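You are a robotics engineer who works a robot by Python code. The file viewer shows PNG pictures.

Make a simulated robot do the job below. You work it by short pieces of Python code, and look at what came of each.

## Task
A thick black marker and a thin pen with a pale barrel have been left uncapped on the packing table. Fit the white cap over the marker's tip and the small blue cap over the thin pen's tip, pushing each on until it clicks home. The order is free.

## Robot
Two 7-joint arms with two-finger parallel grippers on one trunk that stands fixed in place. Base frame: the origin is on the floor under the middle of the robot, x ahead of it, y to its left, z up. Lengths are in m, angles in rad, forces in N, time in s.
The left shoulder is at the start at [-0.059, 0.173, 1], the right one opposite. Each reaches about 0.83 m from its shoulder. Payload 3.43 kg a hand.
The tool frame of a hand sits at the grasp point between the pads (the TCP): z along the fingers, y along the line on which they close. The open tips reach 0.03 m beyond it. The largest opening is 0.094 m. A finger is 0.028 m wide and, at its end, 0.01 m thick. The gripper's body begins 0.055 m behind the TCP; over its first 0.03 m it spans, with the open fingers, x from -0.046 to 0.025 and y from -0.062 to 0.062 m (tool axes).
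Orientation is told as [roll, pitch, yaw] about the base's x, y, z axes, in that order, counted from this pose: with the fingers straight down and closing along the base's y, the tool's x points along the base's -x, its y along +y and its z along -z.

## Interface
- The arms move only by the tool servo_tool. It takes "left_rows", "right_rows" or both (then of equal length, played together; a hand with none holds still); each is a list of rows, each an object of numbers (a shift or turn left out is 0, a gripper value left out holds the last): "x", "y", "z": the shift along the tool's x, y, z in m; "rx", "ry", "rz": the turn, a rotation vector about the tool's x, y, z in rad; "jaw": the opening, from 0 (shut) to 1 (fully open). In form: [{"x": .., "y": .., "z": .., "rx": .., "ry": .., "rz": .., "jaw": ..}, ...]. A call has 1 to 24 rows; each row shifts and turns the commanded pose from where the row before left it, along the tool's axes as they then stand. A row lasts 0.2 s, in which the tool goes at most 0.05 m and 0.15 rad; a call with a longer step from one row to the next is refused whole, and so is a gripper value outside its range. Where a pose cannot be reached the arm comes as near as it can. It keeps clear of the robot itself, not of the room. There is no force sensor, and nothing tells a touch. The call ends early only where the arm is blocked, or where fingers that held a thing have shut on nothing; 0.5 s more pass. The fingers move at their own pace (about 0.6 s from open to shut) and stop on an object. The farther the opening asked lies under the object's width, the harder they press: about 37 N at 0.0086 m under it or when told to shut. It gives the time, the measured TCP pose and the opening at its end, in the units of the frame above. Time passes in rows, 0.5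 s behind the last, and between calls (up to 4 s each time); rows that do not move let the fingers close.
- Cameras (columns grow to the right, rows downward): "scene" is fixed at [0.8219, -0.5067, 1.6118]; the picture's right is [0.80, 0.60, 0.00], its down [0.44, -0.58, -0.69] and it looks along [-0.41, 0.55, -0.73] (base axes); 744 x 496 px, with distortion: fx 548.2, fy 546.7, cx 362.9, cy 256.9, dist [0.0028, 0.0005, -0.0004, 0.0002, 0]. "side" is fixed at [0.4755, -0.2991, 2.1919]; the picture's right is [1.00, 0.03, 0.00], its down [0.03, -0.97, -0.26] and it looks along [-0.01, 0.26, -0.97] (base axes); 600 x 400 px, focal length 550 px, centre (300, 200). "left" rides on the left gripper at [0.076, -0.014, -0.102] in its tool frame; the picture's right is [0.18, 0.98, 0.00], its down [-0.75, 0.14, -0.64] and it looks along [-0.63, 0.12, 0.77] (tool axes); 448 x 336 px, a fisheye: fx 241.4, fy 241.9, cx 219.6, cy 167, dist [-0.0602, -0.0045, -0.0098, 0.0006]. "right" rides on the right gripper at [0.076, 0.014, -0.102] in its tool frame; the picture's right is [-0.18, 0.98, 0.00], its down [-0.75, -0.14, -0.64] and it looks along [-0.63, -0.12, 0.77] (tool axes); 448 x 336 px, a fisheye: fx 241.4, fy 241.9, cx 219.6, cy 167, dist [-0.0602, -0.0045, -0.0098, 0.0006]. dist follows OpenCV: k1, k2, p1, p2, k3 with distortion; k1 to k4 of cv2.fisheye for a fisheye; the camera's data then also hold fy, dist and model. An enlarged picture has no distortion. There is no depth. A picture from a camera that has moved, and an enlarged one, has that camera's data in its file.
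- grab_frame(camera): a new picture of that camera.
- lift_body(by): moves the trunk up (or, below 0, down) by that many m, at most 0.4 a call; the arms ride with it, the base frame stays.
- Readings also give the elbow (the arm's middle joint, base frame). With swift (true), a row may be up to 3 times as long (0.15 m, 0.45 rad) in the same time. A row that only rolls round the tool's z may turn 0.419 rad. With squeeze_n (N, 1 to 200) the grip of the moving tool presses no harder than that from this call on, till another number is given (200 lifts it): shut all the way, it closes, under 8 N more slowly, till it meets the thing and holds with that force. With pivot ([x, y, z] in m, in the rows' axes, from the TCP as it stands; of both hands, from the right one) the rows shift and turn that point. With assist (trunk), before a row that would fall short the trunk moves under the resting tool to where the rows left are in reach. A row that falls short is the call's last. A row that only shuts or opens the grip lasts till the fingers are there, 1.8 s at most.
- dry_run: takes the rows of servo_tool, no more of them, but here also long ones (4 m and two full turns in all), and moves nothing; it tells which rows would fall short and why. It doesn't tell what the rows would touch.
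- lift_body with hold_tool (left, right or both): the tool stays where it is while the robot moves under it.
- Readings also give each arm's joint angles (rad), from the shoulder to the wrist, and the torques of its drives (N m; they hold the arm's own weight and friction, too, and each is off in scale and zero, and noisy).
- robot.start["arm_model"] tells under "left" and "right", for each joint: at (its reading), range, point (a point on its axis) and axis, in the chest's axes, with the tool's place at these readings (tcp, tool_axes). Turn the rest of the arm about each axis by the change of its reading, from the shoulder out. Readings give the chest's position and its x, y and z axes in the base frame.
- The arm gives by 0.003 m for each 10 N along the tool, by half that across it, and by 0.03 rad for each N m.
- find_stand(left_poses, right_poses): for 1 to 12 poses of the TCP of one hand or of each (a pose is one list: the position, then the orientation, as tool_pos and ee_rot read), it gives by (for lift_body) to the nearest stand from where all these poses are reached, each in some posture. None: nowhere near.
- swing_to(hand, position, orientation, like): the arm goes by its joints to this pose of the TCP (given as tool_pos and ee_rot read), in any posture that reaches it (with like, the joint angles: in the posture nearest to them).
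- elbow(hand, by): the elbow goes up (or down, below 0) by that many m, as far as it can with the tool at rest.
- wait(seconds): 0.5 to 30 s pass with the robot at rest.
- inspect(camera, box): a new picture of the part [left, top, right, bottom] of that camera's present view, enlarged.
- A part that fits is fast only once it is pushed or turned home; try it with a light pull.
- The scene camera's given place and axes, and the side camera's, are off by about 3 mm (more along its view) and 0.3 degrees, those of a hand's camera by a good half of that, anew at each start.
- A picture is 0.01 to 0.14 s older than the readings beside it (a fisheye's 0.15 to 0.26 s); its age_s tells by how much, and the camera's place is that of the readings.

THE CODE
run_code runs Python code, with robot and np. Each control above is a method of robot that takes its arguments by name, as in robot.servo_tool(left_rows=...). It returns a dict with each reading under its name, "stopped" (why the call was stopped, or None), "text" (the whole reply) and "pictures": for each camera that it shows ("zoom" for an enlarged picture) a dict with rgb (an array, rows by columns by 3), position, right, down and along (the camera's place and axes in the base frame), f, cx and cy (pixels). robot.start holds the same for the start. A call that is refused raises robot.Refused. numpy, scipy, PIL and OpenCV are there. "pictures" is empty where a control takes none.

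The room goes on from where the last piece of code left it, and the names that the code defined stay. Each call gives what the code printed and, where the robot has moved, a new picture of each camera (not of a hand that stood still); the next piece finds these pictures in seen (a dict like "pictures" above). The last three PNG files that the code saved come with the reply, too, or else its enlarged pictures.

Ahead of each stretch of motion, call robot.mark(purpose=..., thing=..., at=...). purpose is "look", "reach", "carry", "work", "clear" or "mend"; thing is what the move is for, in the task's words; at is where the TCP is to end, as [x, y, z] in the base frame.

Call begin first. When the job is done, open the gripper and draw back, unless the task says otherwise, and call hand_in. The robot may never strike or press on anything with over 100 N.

Request:
begin()

```text
The code runs in /workdir/runs/start0.
clock: 0.0
left_tool_pos: [0.3058, 0.1968, 1.1722]
left_ee_rot: [0.0, 0.0, 0.0]
left_opening: 0.0939
left_joint angles: [-0.332, 0.023, 0.054, 1.377, -0.384, 1.723, 0.298]
left_joint torques: [-2.4, -8.09, 2.22, -5.23, 0.05, 0.06, 0.03]
left_elbow: [0.0263, 0.2712, 1.2958]
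right_tool_pos: [0.3389, -0.1314, 1.1633]
right_ee_rot: [0.0, -0.001, -0.001]
right_opening: 0.0938
right_joint angles: [-0.4, 0.19, 0.122, 1.255, -0.403, 1.73, 0.436]
right_joint torques: [-3.84, -8.75, 2.83, -5.47, 0.03, 0.06, 0.02]
right_elbow: [0.0681, -0.2396, 1.2896]
trunk travel left (down, up): [-0.277, 0.058]
chest position: [-0.0879, -0.0004, 1.0039]
chest axes: [[0.9893, 0.0, -0.1456], [0.0, 1.0, 0.0], [0.1456, 0.0, 0.9893]]
at 0 s; pictures: scene, right, left, side
```

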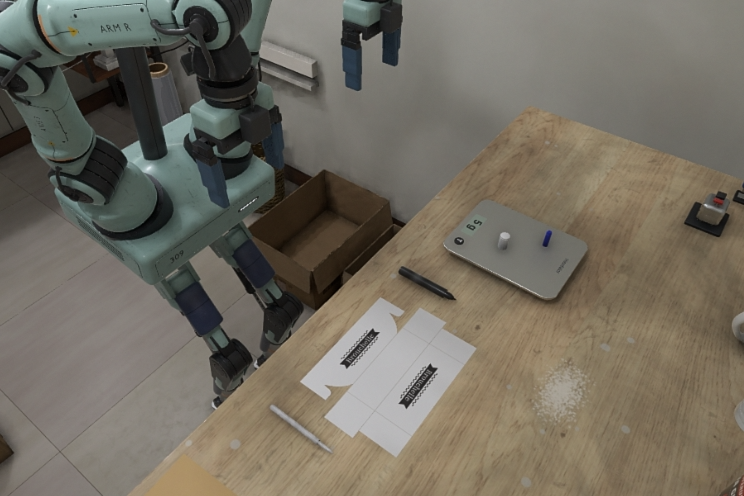

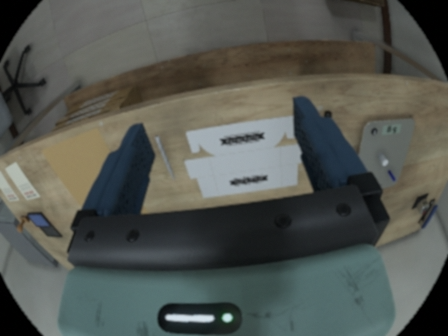

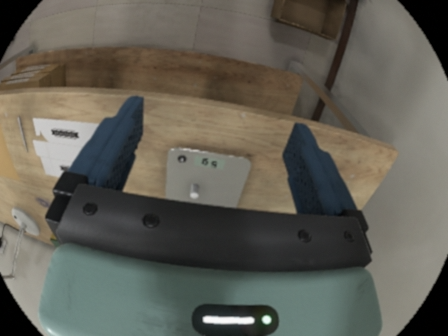

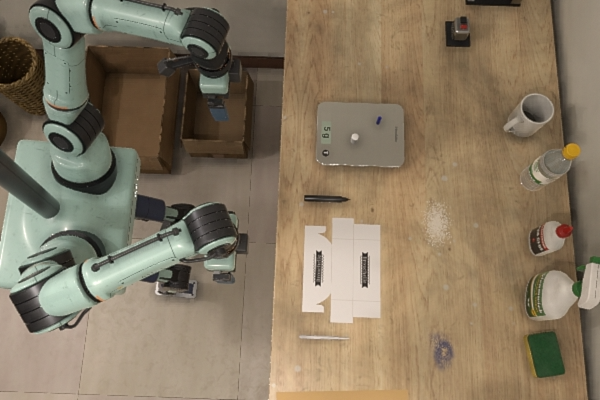

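```python
import numpy as np, cv2, json
from PIL import Image
print(robot.start.keys())
for k,v in robot.start.items():
    if k not in ('pictures','text'): print(k, v)
for k,p in robot.start['pictures'].items():
    print(k,{a:(b if a!='rgb' else b.shape) for a,b in p.items()})
Z={}
def zoom(name,cam,box):
    r=robot.inspect(camera=cam,box=box)
    p=r['pictures']['zoom']; Z[name]=p
    Image.fromarray(p['rgb']).save(name+'.png')
    return p
p=zoom('caps_scene','scene',[480,210,570,270])
print({a:(b if a!='rgb' else b.shape) for a,b in p.items()})
p=zoom('caps_side','side',[330,100,405,150])
p=zoom('marker_scene','scene',[380,250,476,314])
```

```text
dict_keys(['stopped', 'text', 'clock', 'left_tool_pos', 'left_ee_rot', 'left_opening', 'left_joint angles', 'left_joint torques', 'left_elbow', 'right_tool_pos', 'right_ee_rot', 'right_opening', 'right_joint angles', 'right_joint torques', 'right_elbow', 'trunk travel left (down, up)', 'chest position', 'chest axes', 'pictures', 'arm_model'])
stopped None
clock 0.0
left_tool_pos [0.3058, 0.1968, 1.1722]
left_ee_rot [0.0, 0.0, 0.0]
left_opening 0.0939
left_joint angles [-0.332, 0.023, 0.054, 1.377, -0.384, 1.723, 0.298]
left_joint torques [-2.4, -8.09, 2.22, -5.23, 0.05, 0.06, 0.03]
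left_elbow [0.0263, 0.2712, 1.2958]
right_tool_pos [0.3389, -0.1314, 1.1633]
right_ee_rot [0.0, -0.001, -0.001]
right_opening 0.0938
right_joint angles [-0.4, 0.19, 0.122, 1.255, -0.403, 1.73, 0.436]
right_joint torques [-3.84, -8.75, 2.83, -5.47, 0.03, 0.06, 0.02]
right_elbow [0.0681, -0.2396, 1.2896]
trunk travel left (down, up) [-0.277, 0.058]
chest position [-0.0879, -0.0004, 1.0039]
chest axes [[0.9893, 0.0, -0.1456], [0.0, 1.0, 0.0], [0.1456, 0.0, 0.9893]]
arm_model {'left': {'at': [-0.33179, 0.02286, 0.05463, 1.37619, -0.38397, 1.72316, 0.29793], 'range': [[-2.25147, 2.25147], [-1.46608, 2.05949], [-2.56563, 2.56563], [0.03491, 2.56563], [-2.86234, 2.86234], [-2.00713, 2.00713], [-3.00197, 3.00197]], 'point': [[0.03, 0.1192, -0.1485], [0.03, 0.1734, 0.0], [0.0321, 0.2059, 0.0911], [0.0698, 0.2689, 0.3074], [0.1511, 0.2554, 0.3669], [0.3359, 0.1967, 0.4251], [0.3461, 0.1967, 0.3559]], 'axis': [[0.0, 0.3429, 0.9394], [0.3258, 0.8881, -0.3242], [-0.0216, -0.3358, -0.9417], [0.3769, 0.8697, -0.3188], [-0.9127, 0.29, -0.2878], [0.2903, 0.956, 0.0427], [-0.1456, 0.0001, 0.9894]], 'slides': [False, False, False, False, False, False, False], 'tcp': [0.3657, 0.1967, 0.2223], 'tool_axes': [[-0.9894, 0.0, -0.1456], [0.0, 1.0, -0.0001], [0.1456, -0.0001, -0.9894]]}, 'right': {'at': [-0.39968, 0.19076, 0.122, 1.25489, -0.40352, 1.7291, 0.43633], 'range': [[-2.25147, 2.25147], [-1.46608, 2.05949], [-2.56563, 2.56563], [0.03491, 2.56563], [-2.86234, 2.86234], [-2.00713, 2.00713], [-3.00197, 3.00197]], 'point': [[0.03, -0.1192, -0.1485], [0.03, -0.1734, 0.0], [0.0469, -0.1993, 0.0917], [0.1165, -0.241, 0.3052], [0.1951, -0.2161, 0.3646], [0.3697, -0.1317, 0.4226], [0.3799, -0.1317, 0.3533]], 'axis': [[0.0, 0.3429, -0.9394], [-0.3891, 0.8653, 0.3159], [0.1746, -0.2674, 0.9476], [-0.4963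, 0.8073, 0.3193], [0.8626, 0.4169, 0.2865], [-0.4179, 0.9065, -0.0611], [0.1456, 0.0005, -0.9894]], 'slides': [False, False, False, False, False, False, False], 'tcp': [0.3995, -0.1316, 0.2197], 'tool_axes': [[-0.9894, 0.0003, -0.1456], [0.0002, 1.0, 0.0005], [0.1456, 0.0005, -0.9894]]}}
scene {'position': array([ 0.8219, -0.5067,  1.6118]), 'right': array([0.7984, 0.6022, 0.    ]), 'down': array([ 0.4384, -0.5812, -0.6856]), 'along': array([-0.4129,  0.5474, -0.728 ]), 'f': 548.2, 'cx': 362.9, 'cy': 256.9, 'fy': 546.7, 'dist': array([ 0.0028,  0.0005, -0.0004,  0.0002,  0.    ]), 'model': 'radial', 'age_s': 0.03, 'rgb': (496, 744, 3)}
right {'position': array([ 0.263 , -0.1189,  1.2655]), 'right': array([ 1.839e-01,  9.830e-01, -2.000e-04]), 'down': array([ 0.7534, -0.1408,  0.6423]), 'along': array([ 0.6313, -0.1181, -0.7665]), 'f': 241.4, 'cx': 219.6, 'cy': 167.0, 'fy': 241.9, 'dist': array([-0.0602, -0.0045, -0.0098,  0.0006]), 'model': 'fisheye', 'age_s': 0.185, 'rgb': (336, 448, 3)}
left {'position': array([0.2278, 0.183 , 1.2732]), 'right': array([-1.833e-01,  9.830e-01,  3.000e-04]), 'down': array([0.7541, 0.1404, 0.6416]), 'along': array([ 0.6308,  0.1178, -0.767 ]), 'f': 241.4, 'cx': 219.6, 'cy': 167.0, 'fy': 241.9, 'dist': array([-0.0602, -0.0045, -0.0098,  0.0006]), 'model': 'fisheye', 'age_s': 0.233, 'rgb': (336, 448, 3)}
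side {'position': array([ 0.4755, -0.2991,  2.1919]), 'right': array([0.9995, 0.033 , 0.    ]), 'down': array([ 0.0319, -0.9656, -0.2579]), 'along': array([-0.0085,  0.2578, -0.9662]), 'f': 549.5, 'cx': 300.0, 'cy': 200.0, 'age_s': 0.032, 'rgb': (400, 600, 3)}
{'position': array([ 0.8219, -0.5067,  1.6118]), 'right': array([0.7984, 0.6022, 0.    ]), 'down': array([ 0.4384, -0.5812, -0.6856]), 'along': array([-0.4129,  0.5474, -0.728 ]), 'f': 4535.7, 'cx': -968.6, 'cy': 390.0, 'age_s': 0.03, 'rgb': (500, 744, 3)}
at 0 s; pictures: caps_scene.png, caps_side.png, marker_scene.png
```

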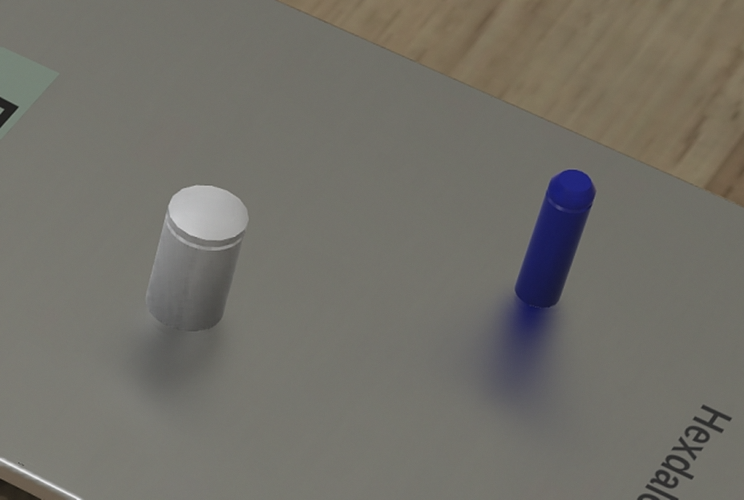

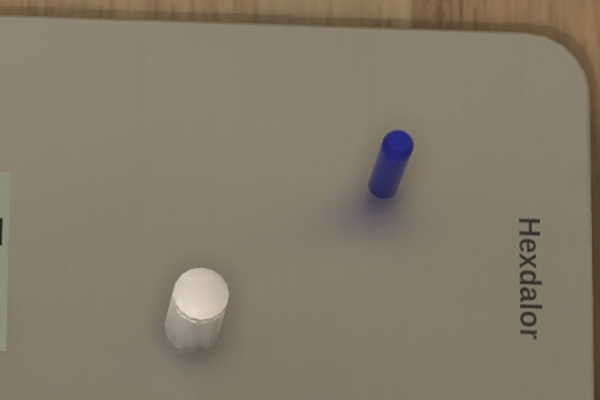

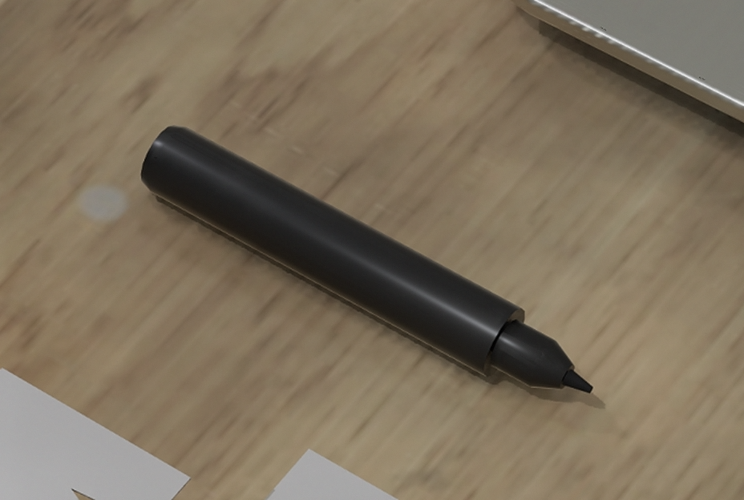

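```python
p=zoom('marker_side','side',[290,175,362,223])
p=zoom('pen_side','side',[288,314,360,362])
p=zoom('pen_scene','scene',[255,395,351,459])
```

```text
at 0 s; pictures: marker_side.png, pen_side.png, pen_scene.png
```

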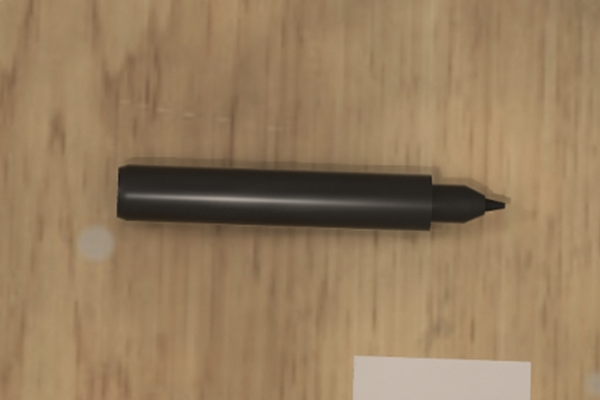

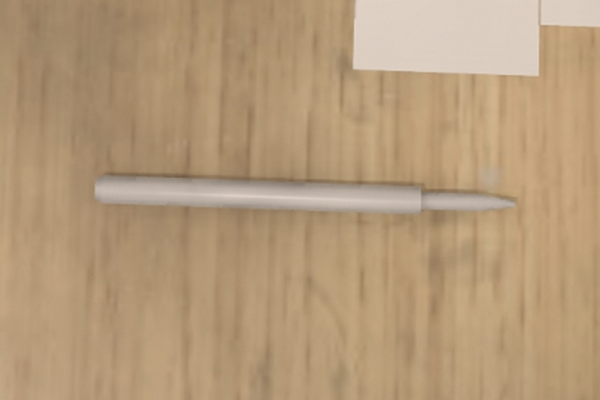

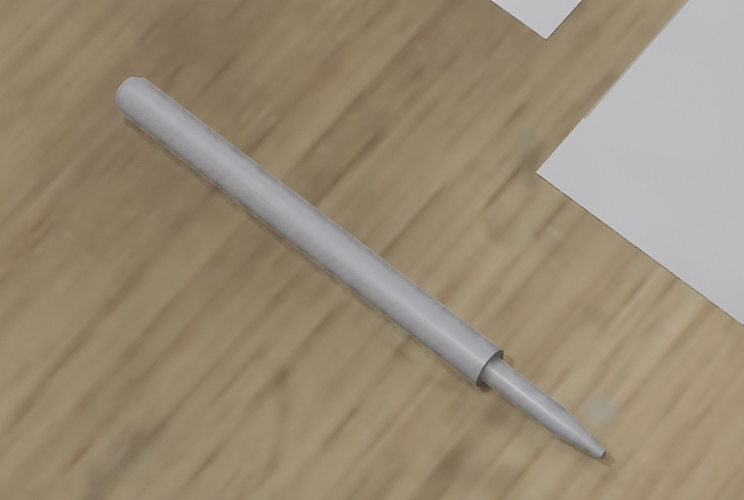

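```python
np.set_printoptions(precision=4,suppress=True,linewidth=150)
def ray(p,uv):
    K=np.array([[p['f'],0,p['cx']],[0,p.get('fy',p['f']),p['cy']],[0,0,1.]])
    pt=np.array([[uv]],float)
    if p.get('model')=='fisheye': xy=cv2.fisheye.undistortPoints(pt,K,np.array(p['dist'],float))[0,0]
    elif p.get('dist') is not None: xy=cv2.undistortPoints(pt,K,np.array(p['dist'],float))[0,0]
    else: xy=[(uv[0]-p['cx'])/p['f'],(uv[1]-p['cy'])/p['f']]
    d=xy[0]*np.array(p['right'])+xy[1]*np.array(p['down'])+np.array(p['along'])
    return np.array(p['position'],float),d/np.linalg.norm(d)
def proj(p,X):
    X=np.atleast_2d(X).astype(float)-p['position']
    c=np.stack([X@p['right'],X@p['down'],X@p['along']],1)
    K=np.array([[p['f'],0,p['cx']],[0,p.get('fy',p['f']),p['cy']],[0,0,1.]])
    if p.get('model')=='fisheye': return cv2.fisheye.projectPoints(c[:,None,:],np.zeros(3),np.zeros(3),K,np.array(p['dist'],float))[0][:,0]
    if p.get('dist') is not None: return cv2.projectPoints(c,np.zeros(3),np.zeros(3),K,np.array(p['dist'],float))[0][:,0]
    return c[:,:2]/c[:,2:]*p['f']+[p['cx'],p['cy']]
def tri(*obs):
    A=np.zeros((3,3));b=np.zeros(3);rs=[]
    for p,uv in obs:
        o,d=ray(p,uv);M=np.eye(3)-np.outer(d,d);A+=M;b+=M@o;rs.append((o,M))
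    X=np.linalg.solve(A,b)
    return X,[np.round(np.linalg.norm(M@(X-o)),4) for o,M in rs]
def onz(p,uv,z):
    o,d=ray(p,uv);return o+d*(z-o[2])/d[2]
print('white top',tri((Z['caps_scene'],(208,212)),(Z['caps_side'],(201,293))))
print('white bot',tri((Z['caps_scene'],(185,303)),(Z['caps_side'],(193,326))))
print('blue top',tri((Z['caps_scene'],(574,180)),(Z['caps_side'],(398,141))))
print('blue bot',tri((Z['caps_scene'],(537,292)),(Z['caps_side'],(383,185))))
print('marker tip',tri((Z['marker_scene'],(591,390)),(Z['marker_side'],(505,205))))
print('marker shoulder',tri((Z['marker_scene'],(505,341)),(Z['marker_side'],(431,203))))
print('marker rear',tri((Z['marker_scene'],(158,157)),(Z['marker_side'],(118,192))))
print('pen tip',tri((Z['pen_scene'],(604,455)),(Z['pen_side'],(516,204))))
print('pen shoulder',tri((Z['pen_scene'],(490,368)),(Z['pen_side'],(421,200))))
print('pen rear',tri((Z['pen_scene'],(126,90)),(Z['pen_side'],(95,188))))
print('paper',tri((Z['pen_scene'],(537,174)),(Z['pen_side'],(353,69))))
print('paper2',tri((Z['marker_scene'],(309,450)),(Z['marker_side'],(354,356))))
print('dot',tri((Z['marker_scene'],(102,202)),(Z['marker_side'],(96,244))))
```

```text
white top (array([0.5984, 0.2102, 0.9171]), [np.float64(0.0036), np.float64(0.0036)])
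white bot (array([0.5986, 0.2103, 0.8888]), [np.float64(0.0036), np.float64(0.0036)])
blue top (array([0.6591, 0.2603, 0.9236]), [np.float64(0.0039), np.float64(0.0039)])
blue bot (array([0.6593, 0.2603, 0.8889]), [np.float64(0.0041), np.float64(0.0041)])
marker tip (array([0.5917, 0.0592, 0.8761]), [np.float64(0.0031), np.float64(0.0031)])
marker shoulder (array([0.5696, 0.0589, 0.8773]), [np.float64(0.0032), np.float64(0.0032)])
marker rear (array([0.4761, 0.0596, 0.8753]), [np.float64(0.0028), np.float64(0.0028)])
pen tip (array([ 0.5926, -0.2751,  0.8684]), [np.float64(0.002), np.float64(0.002)])
pen shoulder (array([ 0.5659, -0.275 ,  0.8685]), [np.float64(0.0019), np.float64(0.0019)])
pen rear (array([ 0.4744, -0.2746,  0.868 ]), [np.float64(0.002), np.float64(0.002)])
paper (array([ 0.5466, -0.2393,  0.8643]), [np.float64(0.0022), np.float64(0.0022)])
paper2 (array([0.5479, 0.0138, 0.8672]), [np.float64(0.0031), np.float64(0.0031)])
dot (array([0.4702, 0.0454, 0.8682]), [np.float64(0.003), np.float64(0.003)])
at 0 s; pictures: none, as the robot has not moved
```

```python
p=zoom('rf_scene','scene',[165,90,345,210])
p=zoom('lf_scene','scene',[300,0,444,96])
p=zoom('hands_side','side',[150,200,285,290])
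for th in (0,0.2,0.35,0.5,0.65,0.8):
    print(th,[ (lambda r:{k:v for k,v in r.items() if k in('by','text')})(robot.find_stand(left_poses=[P+[0,-th,0]])) for P in ([0.598,0.21,0.93],[0.659,0.26,0.93])])
print(robot.find_stand(right_poses=[[0.53,0.059,0.897,0,0,0],[0.53,-0.275,0.897,0,0,0]])['text'])
```

```text
0 [{'text': 'by: None', 'by': None}, {'text': 'by: None', 'by': None}]
0.2 [{'text': 'by: None', 'by': None}, {'text': 'by: None', 'by': None}]
0.35 [{'text': 'by: None', 'by': None}, {'text': 'by: None', 'by': None}]
0.5 [{'text': 'by: 0.0', 'by': 0.0}, {'text': 'by: None', 'by': None}]
0.65 [{'text': 'by: 0.0', 'by': 0.0}, {'text': 'by: None', 'by': None}]
0.8 [{'text': 'by: 0.0', 'by': 0.0}, {'text': 'by: 0.0', 'by': 0.0}]
by: None
at 0 s; pictures: scene, side, rf_scene.png, lf_scene.png, hands_side.png
```

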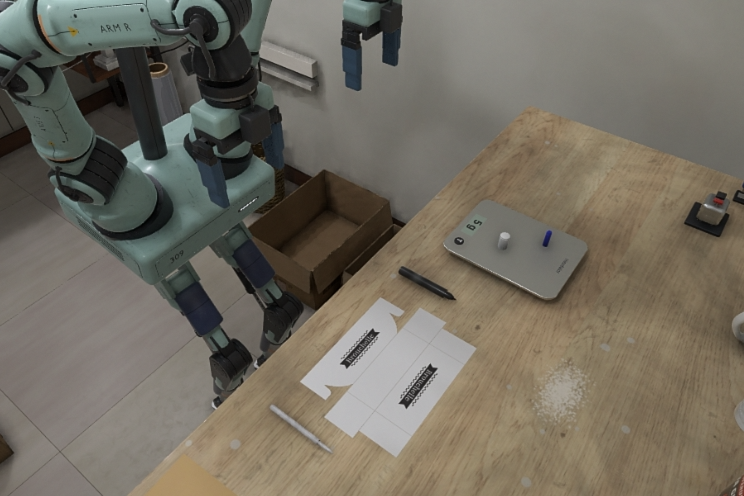

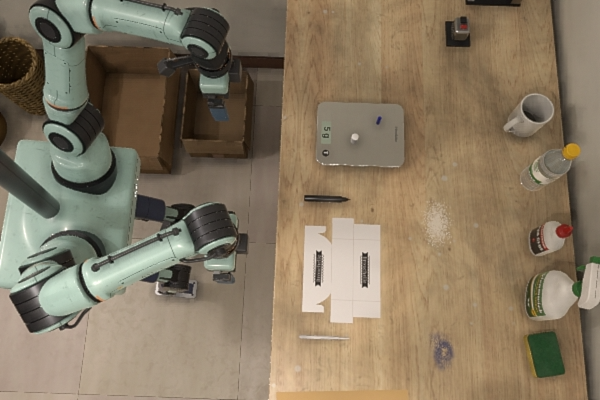

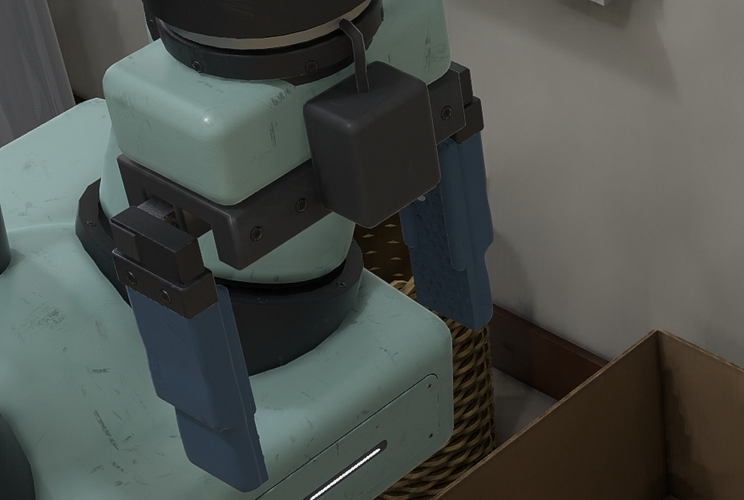

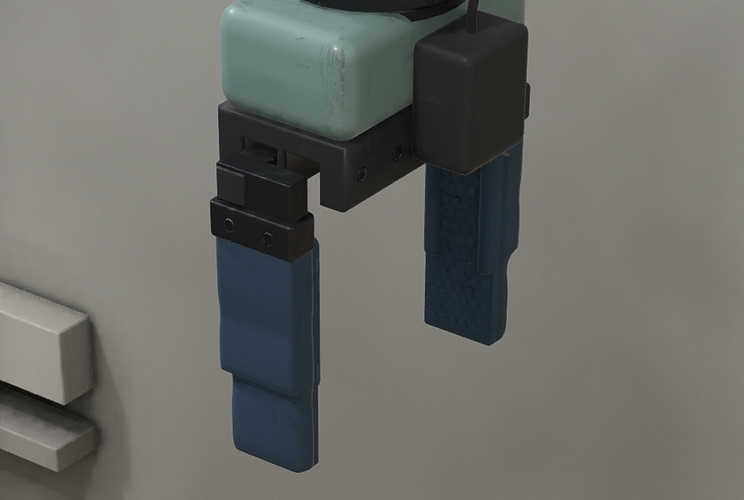

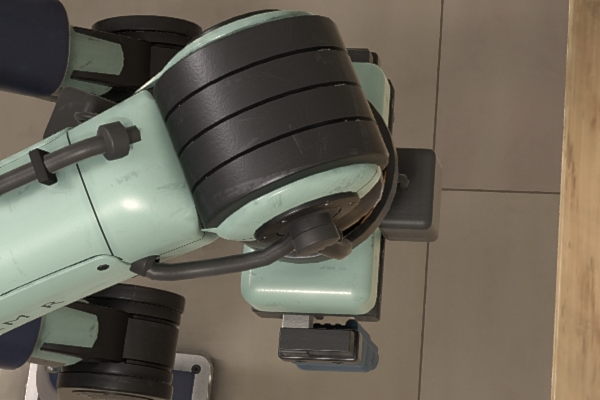

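```python
from scipy.spatial.transform import Rotation as Ro
from scipy.optimize import least_squares
R0=np.diag([-1.,1,-1])
def rpy2R(e): return Ro.from_euler('xyz',e).as_matrix()@R0
def R2rpy(R): return Ro.from_matrix(R@R0.T).as_euler('xyz')
def rv(v): return Ro.from_rotvec(v).as_matrix()
def lg(R): return Ro.from_matrix(R).as_rotvec()
AM=robot.start['arm_model']
last=robot.start
def rod(a,t):
    K=np.array([[0,-a[2],a[1]],[a[2],0,-a[0]],[-a[1],a[0],0]]);return np.eye(3)+np.sin(t)*K+(1-np.cos(t))*K@K
def fk(h,q,st=None,pts=False):
    st=st or last
    m=AM[h];R=np.array(st['chest axes']).T;t=np.array(st['chest position'],float);P=[];A=[]
    for i in range(7):
        a=np.array(m['axis'][i]);a/=np.linalg.norm(a);p=np.array(m['point'][i])
        P.append(R@p+t);A.append(R@a)
        Ri=rod(a,q[i]-m['at'][i]); t=t+R@(p-Ri@p); R=R@Ri
    out=(R@np.array(m['tcp'])+t,R@np.array(m['tool_axes']).T)
    return out+(np.array(P),np.array(A)) if pts else out
print(fk('left',last['left_joint angles']),fk('right',last['right_joint angles']))
def ik(h,p,R,q0=None,w=0.002):
    q0=np.array(last[h+'_joint angles'] if q0 is None else q0,float);rg=np.array(AM[h]['range'])
    def f(q):
        pp,RR=fk(h,q);return np.r_[pp-p,0.3*lg(RR@R.T),w*(q-q0)]
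    s=least_squares(f,np.clip(q0,rg[:,0]+.03,rg[:,1]-.03),bounds=(rg[:,0]+.02,rg[:,1]-.02))
    return s.x,np.linalg.norm(s.fun[:6])
for th in (0,0.15,0.3,0.45,0.6,0.785):
    for P in ([0.525,0.059,0.87],[0.525,-0.275,0.87]):
        R=rpy2R([0,-th,0]);p=np.array(P)-R[:,2]*0.027
        print('R',th,P,ik('right',p,R),robot.find_stand(right_poses=[list(p)+[0,-th,0]])['by'])
for th in (0.5,0.65,0.785,0.9):
    for P in ([0.598,0.21,0.91],[0.659,0.26,0.915]):
        R=rpy2R([0,-th,0]);p=np.array(P)-R[:,2]*0.018
        print('L',th,P,ik('left',p,R),robot.find_stand(left_poses=[list(p)+[0,-th,0]])['by'])
p=zoom('lcam0','left',[40,60,360,240])
p=zoom('rcam0','right',[90,60,410,240])
```

```text
(array([0.3062, 0.1964, 1.1703]), array([[-1.    , -0.0001, -0.0008],
       [-0.0001,  1.    ,  0.0003],
       [ 0.0008,  0.0003, -1.    ]])) (array([ 0.339 , -0.132 ,  1.1634]), array([[-1.    , -0.0002, -0.0004],
       [-0.0002,  1.    ,  0.0008],
       [ 0.0004,  0.0008, -1.    ]]))
R 0 [0.525, 0.059, 0.87] (array([-0.4576,  1.3082,  0.0762,  0.2331, -0.4524,  1.6056,  0.4332]), np.float64(0.010179721591566366)) None
R 0 [0.525, -0.275, 0.87] (array([ 0.0884,  0.8425,  0.0852,  0.7768, -0.4125,  1.371 , -0.011 ]), np.float64(3.932508880886359e-05)) None
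R 0.15 [0.525, 0.059, 0.87] (array([-0.4674,  1.0726,  0.0573,  0.7344, -0.518 ,  1.2632,  0.5814]), np.float64(4.0635768141050156e-05)) None
R 0.15 [0.525, -0.275, 0.87] (array([ 0.1042,  0.6825,  0.0755,  1.0929, -0.4183,  1.0721,  0.0414]), np.float64(1.623177667979751e-05)) 0.0
R 0.3 [0.525, 0.059, 0.87] (array([-0.4982,  0.9346,  0.0189,  1.0489, -0.6283,  0.996 ,  0.734 ]), np.float64(1.7232726921230644e-05)) 0.0
R 0.3 [0.525, -0.275, 0.87] (array([ 0.1164,  0.571 ,  0.0627,  1.3257, -0.445 ,  0.8037,  0.0878]), np.float64(2.504888131095525e-05)) 0.0
R 0.45 [0.525, 0.059, 0.87] (array([-0.5531,  0.8525, -0.0489,  1.2701, -0.7847,  0.7792,  0.927 ]), np.float64(3.6752118416576644e-05)) 0.0
R 0.45 [0.525, -0.275, 0.87] (array([ 0.1225,  0.4898,  0.04  ,  1.5166, -0.5003,  0.5444,  0.1511]), np.float64(3.47760091195543e-05)) 0.0
R 0.6 [0.525, 0.059, 0.87] (array([-0.6219,  0.807 , -0.1298,  1.4442, -1.0396,  0.6106,  1.2174]), np.float64(6.996091754994751e-05)) 0.0
R 0.6 [0.525, -0.275, 0.87] (array([ 0.0895,  0.4357, -0.0359,  1.6774, -0.5994,  0.2819,  0.2609]), np.float64(4.409856279690421e-05)) 0.0
R 0.785 [0.525, 0.059, 0.87] (array([-0.3987,  0.7935,  0.2189,  1.612 , -1.7281,  0.7532,  1.7337]), np.float64(9.566894770446514e-05)) 0.0
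R 0.785 [0.525, -0.275, 0.87] (array([-0.1382,  0.4271, -0.3643,  1.8392, -0.4809, -0.0835,  0.2054]), np.float64(7.41610724891542e-05)) 0.0
L 0.5 [0.598, 0.21, 0.91] (array([-0.048 ,  0.6867,  0.0115,  1.1377, -0.4973,  0.716 ,  0.2144]), np.float64(1.946109866819585e-05)) 0.0
L 0.5 [0.659, 0.26, 0.915] (array([ 0.0338,  1.0986,  0.084 ,  0.2496, -0.3754,  1.1289, -0.0964]), np.float64(0.0020115894621846107)) None
L 0.65 [0.598, 0.21, 0.91] (array([-0.0851,  0.6117, -0.0684,  1.3415, -0.5833,  0.4401,  0.3331]), np.float64(3.4345685033903515e-05)) 0.0
L 0.65 [0.659, 0.26, 0.915] (array([ 0.0704,  0.8385,  0.0805,  0.8304, -0.438 ,  0.6808,  0.0366]), np.float64(2.764221470436327e-05)) None
L 0.785 [0.598, 0.21, 0.91] (array([-0.2289,  0.5871, -0.2983,  1.4869, -0.5791,  0.1716,  0.4096]), np.float64(6.275213162706687e-05)) 0.0
L 0.785 [0.659, 0.26, 0.915] (array([ 0.0783,  0.7532,  0.0493,  1.059 , -0.5017,  0.405 ,  0.1294]), np.float64(2.804191763232747e-05)) 0.0
L 0.9 [0.598, 0.21, 0.91] (array([-0.3655,  0.6051, -0.5076,  1.5879, -0.3209, -0.0578,  0.23  ]), np.float64(7.403703250347174e-05)) 0.0
L 0.9 [0.659, 0.26, 0.915] (array([ 0.0434,  0.7139, -0.0443,  1.1984, -0.5374,  0.1792,  0.2132]), np.float64(3.849190737219864e-05)) 0.0
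at 0 s; pictures: scene, side, lcam0.png, rcam0.png
```

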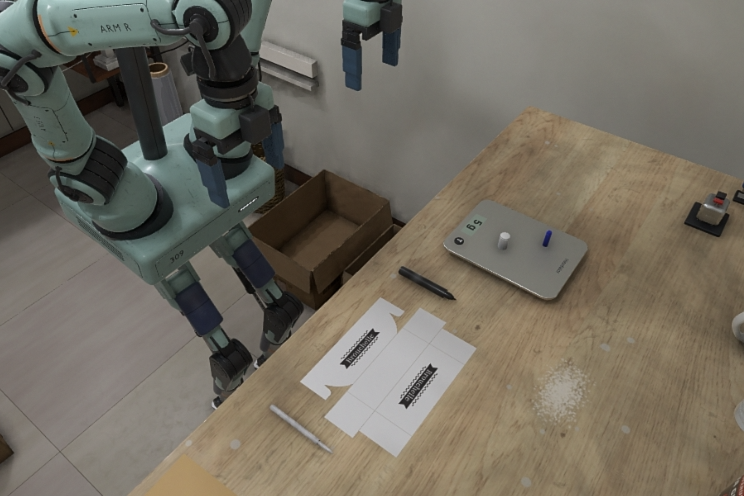

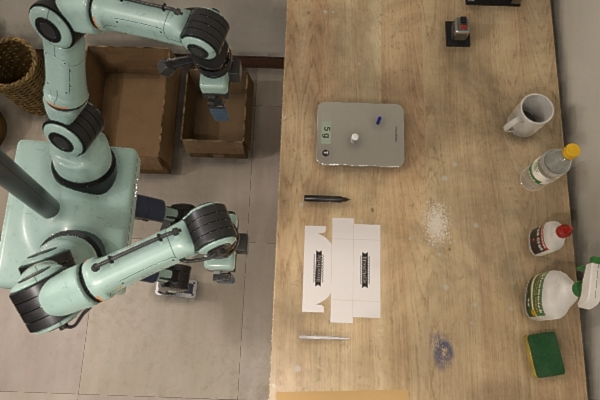

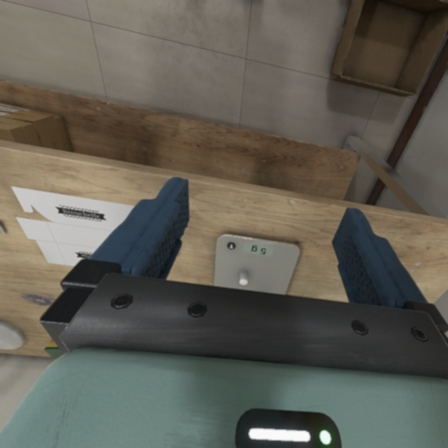

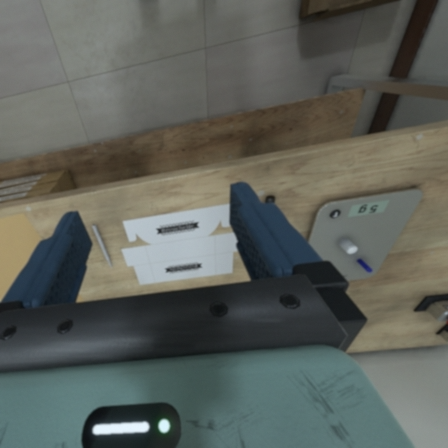

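```python
def pose(h,st=None):
    st=st or last
    return np.array(st[h+'_tool_pos'],float),rpy2R(st[h+'_ee_rot'])
WH={'scene':(744,496),'side':(600,400),'left':(448,336),'right':(448,336)}
def tag(p,cam):
    p=dict(p);p['cam']=cam;p['poses']={h:pose(h) for h in('left','right')};return p
def zoom(name,cam,box,save=False):
    r=robot.inspect(camera=cam,box=[int(round(b)) for b in box])
    p=tag(r['pictures']['zoom'],cam); Z[name]=p
    if save: Image.fromarray(p['rgb']).save(name+'.png')
    return p
for k in list(Z):
    Z[k]=tag(Z[k],'scene' if 'scene' in k else 'side' if 'side' in k else 'left' if k[0]=='l' else 'right')
def full(cam):
    r=robot.grab_frame(camera=cam);return tag(r['pictures'][cam],cam)
def zat(name,cam,X,mag=6,save=False,fp=None):
    fp=fp or full(cam);u,v=proj(fp,X)[0];W,H=WH[cam]
    w=W/mag;h=(H/mag if cam in('scene','side') else w)
    l=np.clip(u-w/2,0,W-w);t=np.clip(v-h/2,0,H-h)
    return zoom(name,cam,[l,t,l+w,t+h],save)
def mosaic(names,fn,cols=2,sc=1):
    ims=[Z[n]['rgb'] if isinstance(n,str) else n for n in names]
    h=max(i.shape[0] for i in ims);w=max(i.shape[1] for i in ims);rows=-(-len(ims)//cols)
    M=np.zeros((rows*h,cols*w,3),np.uint8)
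    for k,i in enumerate(ims): M[(k//cols)*h:(k//cols)*h+i.shape[0],(k%cols)*w:(k%cols)*w+i.shape[1]]=i
    if sc!=1: M=cv2.resize(M,None,fx=sc,fy=sc,interpolation=cv2.INTER_CUBIC)
    Image.fromarray(M).save(fn)
def bright(im,g=0.6): return (255*(im/255.)**g).astype(np.uint8)
def fingerbox(h,s,op=None):
    p,R=pose(h);op=op or last[h+'_opening']
    return np.array([p+R@np.array([x,s*(op/2+y),0.03]) for x,y in((.014,0),(-.014,0),(-.014,.01),(.014,.01))])
def over(p,polys,g=0.6):
    im=bright(p['rgb'],g).copy()
    for P in polys: cv2.polylines(im,[np.round((proj(p,P)-.5)*16).astype(np.int32)],True,(255,60,60),1,cv2.LINE_AA,4)
    return im
ims=[];ims2=[]
for h in('left','right'):
    for s in(-1,1):
        B=fingerbox(h,s)
        p=zat(f'f_{h}{s}',h,B.mean(0)); ims.append(over(p,[B]))
        p=zat(f'fs_{h}{s}','scene',B.mean(0),mag=10); ims2.append(over(p,[B]))
mosaic(ims,'a.png');mosaic(ims2,'b.png')
print({a:(b if a!='rgb' else b.shape) for a,b in Z['f_left1'].items()})
```

```text
{'position': array([0.2278, 0.183 , 1.2732]), 'right': array([-0.1833,  0.983 ,  0.0003]), 'down': array([0.7541, 0.1404, 0.6416]), 'along': array([ 0.6308,  0.1178, -0.767 ]), 'f': 1216.4, 'cx': -185.2, 'cy': 358.1, 'age_s': 0.233, 'rgb': (448, 448, 3), 'cam': 'left', 'poses': {'left': (array([0.3058, 0.1968, 1.1722]), array([[-1.,  0.,  0.],
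       [ 0.,  1.,  0.],
       [ 0.,  0., -1.]])), 'right': (array([ 0.3389, -0.1314,  1.1633]), array([[-1.   ,  0.001,  0.001],
       [ 0.001,  1.   , -0.   ],
       [-0.001, -0.   , -1.   ]]))}}
at 0 s; pictures: a.png, b.png
```

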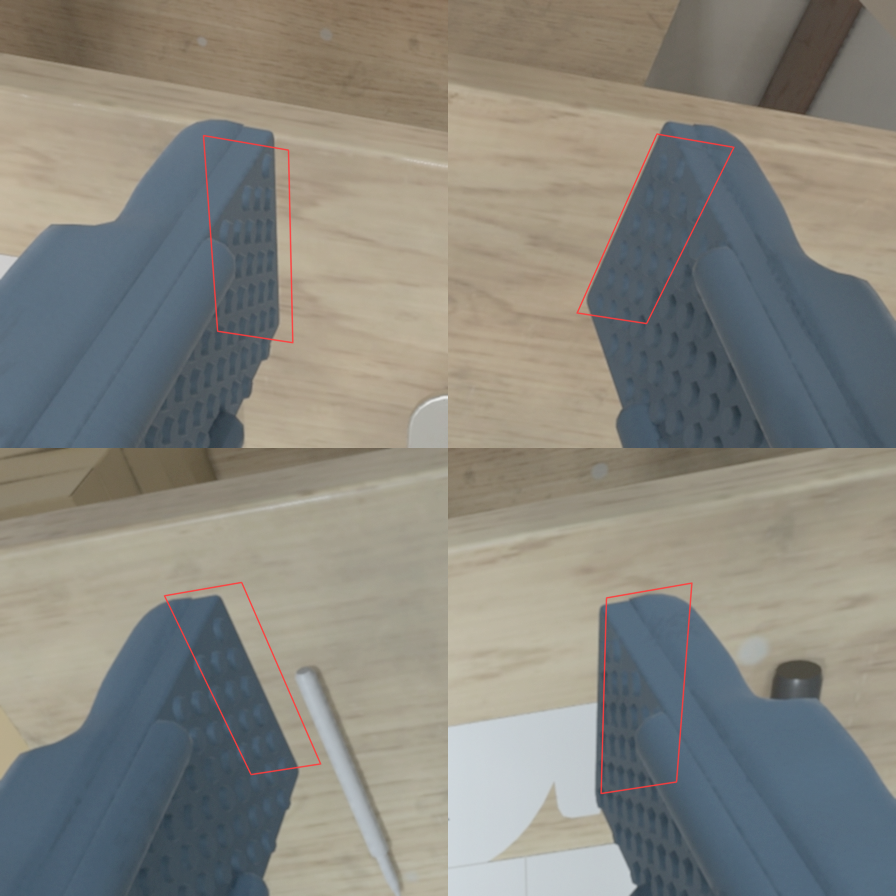

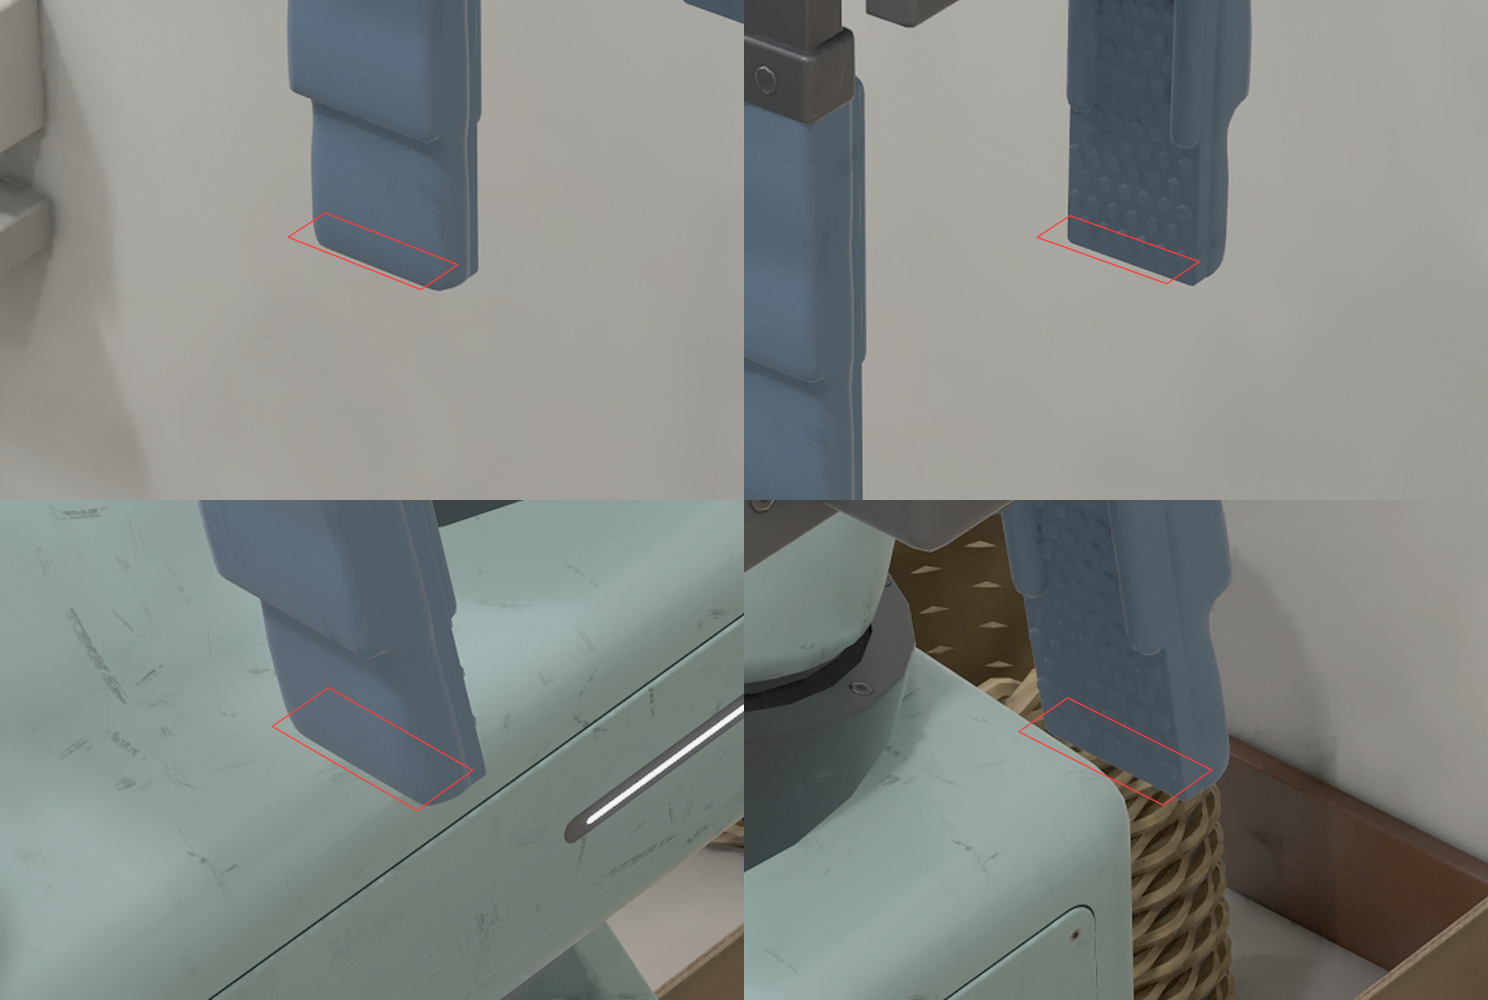

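```python
import time
CAMS=['scene','side','left','right']
corr={c:np.zeros(6) for c in CAMS}
def cor(p,cr=None):
    c=(cr or corr)[p['cam']];q=dict(p)
    B=p['poses'][p['cam']][1] if p['cam'] in('left','right') else np.eye(3)
    Rr=rv(B@c[3:]);q['position']=p['position']+B@c[:3]
    for k in('right','down','along'): q[k]=Rr@p[k]
    return q
def ortho(p,C,size,res):
    n=int(size/res);g=(np.arange(n)-(n-1)/2)*res
    X,Y=np.meshgrid(C[0]+g,C[1]-g);P=np.stack([X.ravel(),Y.ravel(),np.full(n*n,C[2])],1)
    uv=(proj(p,P)-.5).astype(np.float32).reshape(n,n,2)
    return cv2.remap(p['rgb'],uv[...,0],uv[...,1],cv2.INTER_LINEAR)
def hp(im):
    g=cv2.cvtColor(im,cv2.COLOR_RGB2GRAY).astype(np.float32)
    return cv2.GaussianBlur(g,(0,0),2)-cv2.GaussianBlur(g,(0,0),12)
def match(ref,Cref,p,C,ts=0.024,ss=0.05,res=0.0002):
    T=hp(ortho(cor(ref),Cref,ts+.008,res))[20:-20,20:-20];I=hp(ortho(cor(p),C,ss,res))
    M=cv2.matchTemplate(I,T,cv2.TM_CCOEFF_NORMED);_,s,_,(j,i)=cv2.minMaxLoc(M)
    if not(0<i<M.shape[0]-1 and 0<j<M.shape[1]-1): return 0,None,None
    di=.5*(M[i-1,j]-M[i+1,j])/(M[i-1,j]-2*M[i,j]+M[i+1,j]);dj=.5*(M[i,j-1]-M[i,j+1])/(M[i,j-1]-2*M[i,j]+M[i,j+1])
    d=np.array([(j+dj-(M.shape[1]-1)/2)*res,-(i+di-(M.shape[0]-1)/2)*res,0])
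    return s,proj(cor(p),C+d)[0],d
F={c:full(c) for c in CAMS}
zt=0.866;zs=0.888
feat={}
for n,uv in dict(p1=(332.5,218),p2=(353.7,218.5),p3=(380.5,224.5),p4=(381,318),p5=(330.4,322.3),p6=(352.6,323),p7=(305,226),p8=(302.5,311),l1=(319,256),l2=(319,282),l3=(364,257),l4=(364,283),d1=(301.5,204.3),salt=(437,222)).items():
    feat[n]=onz(F['side'],uv,zt)
for n,uv in dict(sb=(326,151.5),sd=(327,132),sh=(396,135)).items(): feat[n]=onz(F['side'],uv,zs)
OBS=[];REF={}
t0=time.time()
for n,X in feat.items():
    REF[n]=zat('t_side_'+n,'side',X,fp=F['side']);OBS.append((n,REF[n],proj(REF[n],X)[0]))
    REF[n]=(REF[n],proj(REF[n],X)[0])
def collect(cam,names=None,thr=0.75,mag=6,ss=0.05):
    fp=cor(full(cam))
    for n in names or feat:
        X=feat[n]
        if (X-fp['position'])@fp['along']<0.03: continue
        u,v=proj(fp,X)[0];W,H=WH[cam]
        if not(20<u<W-20 and 15<v<(H-15 if cam in('scene','side') else 205)): continue
        m=mag
        if cam in('left','right'): m=float(np.clip(448/(241*0.06/np.linalg.norm(X-fp['position'])),2,6))
        try: p=zat('tmp',cam,X,mag=m,fp=fp)
        except robot.Refused as e: print(e);continue
        r,ruv=REF[n]
        s,uv,d=match(r,onz(cor(r),ruv,X[2]),p,X,ss=ss)
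        print(cam,n,round(s,2),None if d is None else d[:2]*1000)
        if s>thr: OBS.append((n,p,uv))
for c in('scene','left','right'): collect(c)
print(time.time()-t0)
```

```text
scene p1 0.99 [3.7922 5.363 ]
scene p2 0.97 [3.9741 5.1706]
scene p3 0.99 [4.4094 5.0596]
scene p4 0.98 [3.6785 3.1422]
scene p5 0.99 [3.0897 3.4019]
scene p6 0.99 [3.2157 3.2486]
scene p7 0.99 [3.3643 5.2972]
scene p8 0.99 [2.816  3.7155]
scene l1 0.99 [3.2457 4.5784]
scene l2 0.98 [3.1301 4.1207]
scene l3 0.99 [3.8798 4.373 ]
scene l4 0.98 [3.7216 3.8569]
scene d1 0.55 [3.5474 5.8165]
scene salt 0.98 [5.6683 5.1222]
scene sb 0.9 [4.3833 6.3259]
scene sd 0.99 [5.6551 5.2708]
scene sh 0.99 [6.6131 5.4745]
left p1 0.21 [ 8.8284 10.2709]
left p2 0.2 [-8.3086  0.4222]
left p3 0.32 [4.7381 4.8118]
left p4 0.21 [ 8.4561 -6.799 ]
left p5 0.31 [-11.7077   0.4582]
left p6 0.22 [-5.1867 -1.4232]
left p7 0 None
left p8 0.38 [-6.9496 -9.5708]
left l1 0.23 [-1.1636 -7.9664]
left l2 0.29 [-0.9029  7.497 ]
left l3 0.21 [-1.3763 12.7808]
left l4 0 None
left d1 0.43 [-10.7732  -3.4146]
left sb 0 None
left sd 0 None
right p1 0.19 [ 4.5177 -1.6527]
right p2 0 None
right p3 0.5 [-0.7557 -4.47  ]
right p4 0.5 [ 7.7593 -9.7664]
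right p5 0.31 [-11.9545  12.322 ]
right p6 0.45 [-12.4833 -10.3344]
right p7 0 None
right p8 0 None
right l1 0.32 [-6.0136 -6.6661]
right l2 0.3 [-0.7576 12.1603]
right l3 0.45 [ -5.4853 -12.0484]
right l4 0.42 [-5.3319  2.4435]
right d1 0.47 [-11.1971  -6.6941]
right sb 0 None
right sd 0.95 [12.4382 -0.9809]
right sh 0 None
36.60484719276428
at 0 s; pictures: 133_zoom.png, 134_zoom.png, 135_zoom.png
```

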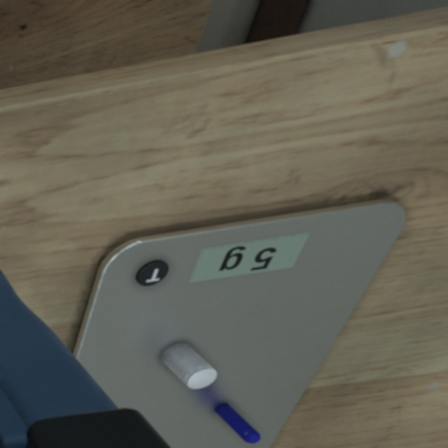

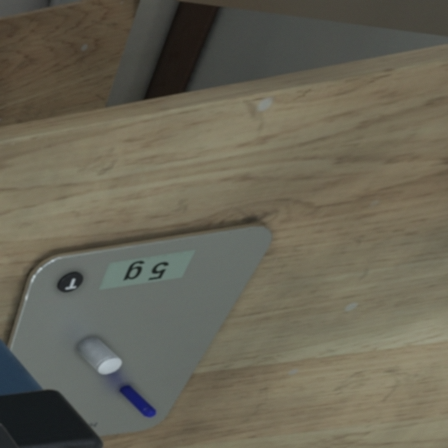

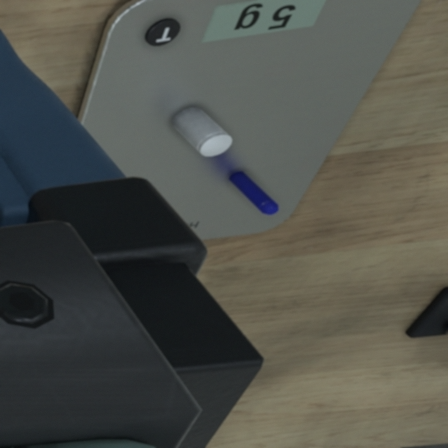

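```python
OBS=[o for o in OBS if o[1]['cam'] in('scene','side')]
for c in('left','right'): collect(c,ss=0.075)
# finger corner observations: (picture, hand, side, xsign, opening, uv)
FO=[(Z['f_left-1'],'left',-1,1,.0939,(274,131)),(Z['f_left-1'],'left',-1,-1,.0939,(280,329)),
(Z['f_left1'],'left',1,1,.0939,(217,121)),(Z['f_left1'],'left',1,-1,.0939,(138,300)),
(Z['f_right-1'],'right',-1,1,.0939,(220,146)),(Z['f_right-1'],'right',-1,-1,.0939,(299,323)),
(Z['f_right1'],'right',1,1,.0939,(152,156)),(Z['f_right1'],'right',1,-1,.0939,(148,353)),
(Z['fs_left-1'],'left',-1,-1,.0939,(478,272)),(Z['fs_left1'],'left',1,1,.0939,(324,241)),(Z['fs_left1'],'left',1,-1,.0939,(450,287)),
(Z['fs_right-1'],'right',-1,-1,.0939,(486,275)),(Z['fs_right1'],'right',1,1,.0939,(302,233)),(Z['fs_right1'],'right',1,-1,.0939,(442,303))]
ONS={'sd','sh'};FREE={'sb'}
def BA(verbose=True):
    global zt,zs,fg
    names=sorted({o[0] for o in OBS});ix={n:i for i,n in enumerate(names)}
    def unpack(x):
        return {c:x[6*i:6*i+6] for i,c in enumerate(CAMS)},x[24],x[25],x[26:29],x[29:].reshape(-1,3)
    def f(x,split=False):
        cr,zt_,zs_,g,P=unpack(x);r=[];r1=[];r2=[]
        for c in CAMS:
            s=1 if c in('scene','side') else .55
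            t=cr[c][:3].copy()
            if s==1: a=F[c]['along'];t=t-a*(a@t)*.5
            r+=list(t/(.0025*s))+list(cr[c][3:]/(.004*s))
        r+=[(g[0]-.0135)/.001,(g[1]-.001)/.001,(g[2]-.03)/.0005]
        for n in names:
            if n not in FREE: r.append((P[ix[n],2]-(zs_ if n in ONS else zt_))/.0003)
        for n,p,uv in OBS:
            q=cor(p,cr);X=P[ix[n]];d=(X-q['position'])@q['along'];e=(proj(q,X)[0]-uv)/q['f']*d
            r1.append(e);r+=list(e/(.0002 if p['cam'] in('scene','side') else .0003+.0015*d))
        for p,h,s,xs,op,uv in FO:
            q=cor(p,cr);t,R=p['poses'][h];X=t+R@np.array([xs*g[0],s*(op/2+g[1]),g[2]])
            d=(X-q['position'])@q['along'];e=(proj(q,X)[0]-uv)/q['f']*d;r2.append(e);r+=list(e/(.0002 if p['cam']==h else .0005))
        return (np.array(r1),np.array(r2)) if split else np.array(r)
    x0=np.r_[np.concatenate([corr[c] for c in CAMS]),zt,zs,.0135,.001,.03,np.concatenate([feat[n] for n in names])]
    s=least_squares(f,x0,x_scale=.001,loss='soft_l1',f_scale=2,max_nfev=25)
    cr,zt,zs,fg,P=unpack(s.x)
    for c in CAMS: corr[c]=cr[c].copy()
    for n in names: feat[n]=P[ix[n]].copy()
    sd=np.sqrt(np.diag(np.linalg.pinv(s.jac.T@s.jac)))
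    r1,r2=f(s.x,True)
    print('zt',zt,sd[24],'zs',zs,sd[25],'finger',fg,'cost',s.cost)
    for c in CAMS: print(c,corr[c]*1000,'rms mm',np.sqrt(np.mean(np.array([e for e,o in zip(r1,OBS) if o[1]['cam']==c])**2))*1000)
    if verbose: print('finger res',np.round(r2*1000,2).tolist())
BA()
def T(*o): 
    X,e=tri(*[(cor(Z[n]),uv) for n,uv in o]);return X,np.array(e)
def report():
    print('white top',T(('caps_scene',(208,212)),('caps_side',(201,293))))
    print('white bot',T(('caps_scene',(185,303)),('caps_side',(193,326))))
    print('blue top',T(('caps_scene',(574,180)),('caps_side',(398,141))))
    print('blue bot',T(('caps_scene',(537,292)),('caps_side',(383,185))))
    print('marker tip',T(('marker_scene',(591,390)),('marker_side',(505,205))))
    print('marker shoulder',T(('marker_scene',(505,341)),('marker_side',(431,203))))
    print('marker rear',T(('marker_scene',(158,157)),('marker_side',(118,192))))
    print('pen tip',T(('pen_scene',(604,455)),('pen_side',(516,204))))
    print('pen shoulder',T(('pen_scene',(490,368)),('pen_side',(421,200))))
    print('pen rear',T(('pen_scene',(126,90)),('pen_side',(95,188))))
report()
mosaic(['caps_scene'],'a.png',1,0.5)
```

```text
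left p1 0.3 [-3.5139 16.4463]
left p2 0.26 [-9.9488 23.0538]
left p3 0.32 [5.3175 4.6054]
left p4 0.91 [ 19.9353 -22.1385]
left p5 0.92 [ 16.2984 -22.2736]
left p6 0.92 [ 17.9298 -22.5183]
left p7 0.33 [ 14.6119 -19.556 ]
left p8 0.94 [ 14.3629 -21.7867]
left l1 0.94 [ 15.3957 -18.0926]
left l2 0.93 [ 15.5467 -19.5343]
left l3 0.28 [ 15.0132 -15.2278]
left l4 0.87 [ 18.7491 -19.5668]
left d1 0.43 [18.4643  1.1685]
left sb 0.81 [ 15.0639 -10.4481]
left sd 0.98 [12.9363 -8.2062]
right p1 0.33 [ 16.6326 -17.3078]
right p2 0.46 [  4.4964 -13.4305]
right p3 0.96 [18.3712 -4.439 ]
right p4 0.97 [19.2734 -9.7476]
right p5 0.97 [ 16.4403 -10.4285]
right p6 0.97 [ 17.5786 -10.2994]
right p7 0.68 [14.6101 -7.1491]
right p8 0.99 [ 14.9707 -10.0076]
right l1 0.96 [15.496  -6.7262]
right l2 0.97 [15.6722 -8.0409]
right l3 0.96 [17.8776 -6.4137]
right l4 0.95 [18.134  -7.7509]
right d1 0.58 [-7.7653 21.0397]
right sb 0.87 [14.3873 -0.7647]
right sd 0.95 [12.4377 -0.9805]
right sh 0.16 [ 11.0025 -22.9965]
zt 0.8805888790140611 0.0009018373134464733 zs 0.8991918133633207 0.0010004891527516588 finger [0.0139 0.0009 0.0298] cost 13.192691036063398
scene [ 1.5986  1.2486 -0.2725 -1.6005  3.9157  4.982 ] rms mm 0.03461019287643264
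side [ 1.8836 -0.5721 -2.2206 -1.3493 -3.5019  0.8378] rms mm 0.031296543487270394
left [-2.349   0.2057  0.1368 -2.8393  0.8313 -0.9581] rms mm 0.15509899937317645
right [ 0.6226  1.5669  0.7527 -2.1657 -2.1109 -0.2415] rms mm 0.1894981065856862
finger res [[-0.0, 0.18], [-0.04, -0.15], [0.12, -0.08], [-0.11, 0.11], [-0.09, -0.09], [0.13, 0.12], [0.03, 0.17], [-0.07, -0.35], [-0.03, -0.18], [-0.36, -0.23], [0.03, -0.26], [0.3, 0.29], [0.12, -0.01], [0.44, 0.31]]
white top (array([0.6   , 0.2005, 0.9279]), array([0.0001, 0.0001]))
white bot (array([0.6002, 0.2003, 0.9003]), array([0.0001, 0.0001]))
blue top (array([0.6598, 0.2503, 0.9338]), array([0.0001, 0.0001]))
blue bot (array([0.66  , 0.2501, 0.8999]), array([0.0001, 0.0001]))
marker tip (array([0.594 , 0.0507, 0.8888]), array([0.0002, 0.0002]))
marker shoulder (array([0.5722, 0.0503, 0.8899]), array([0.0001, 0.0001]))
marker rear (array([0.48  , 0.0508, 0.8881]), array([0.0004, 0.0004]))
pen tip (array([ 0.5963, -0.2793,  0.8842]), array([0.0001, 0.0001]))
pen shoulder (array([ 0.5699, -0.2792,  0.8841]), array([0.0002, 0.0002]))
pen rear (array([ 0.4798, -0.2789,  0.883 ]), array([0.0001, 0.0001]))
at 0 s; pictures: a.png
```

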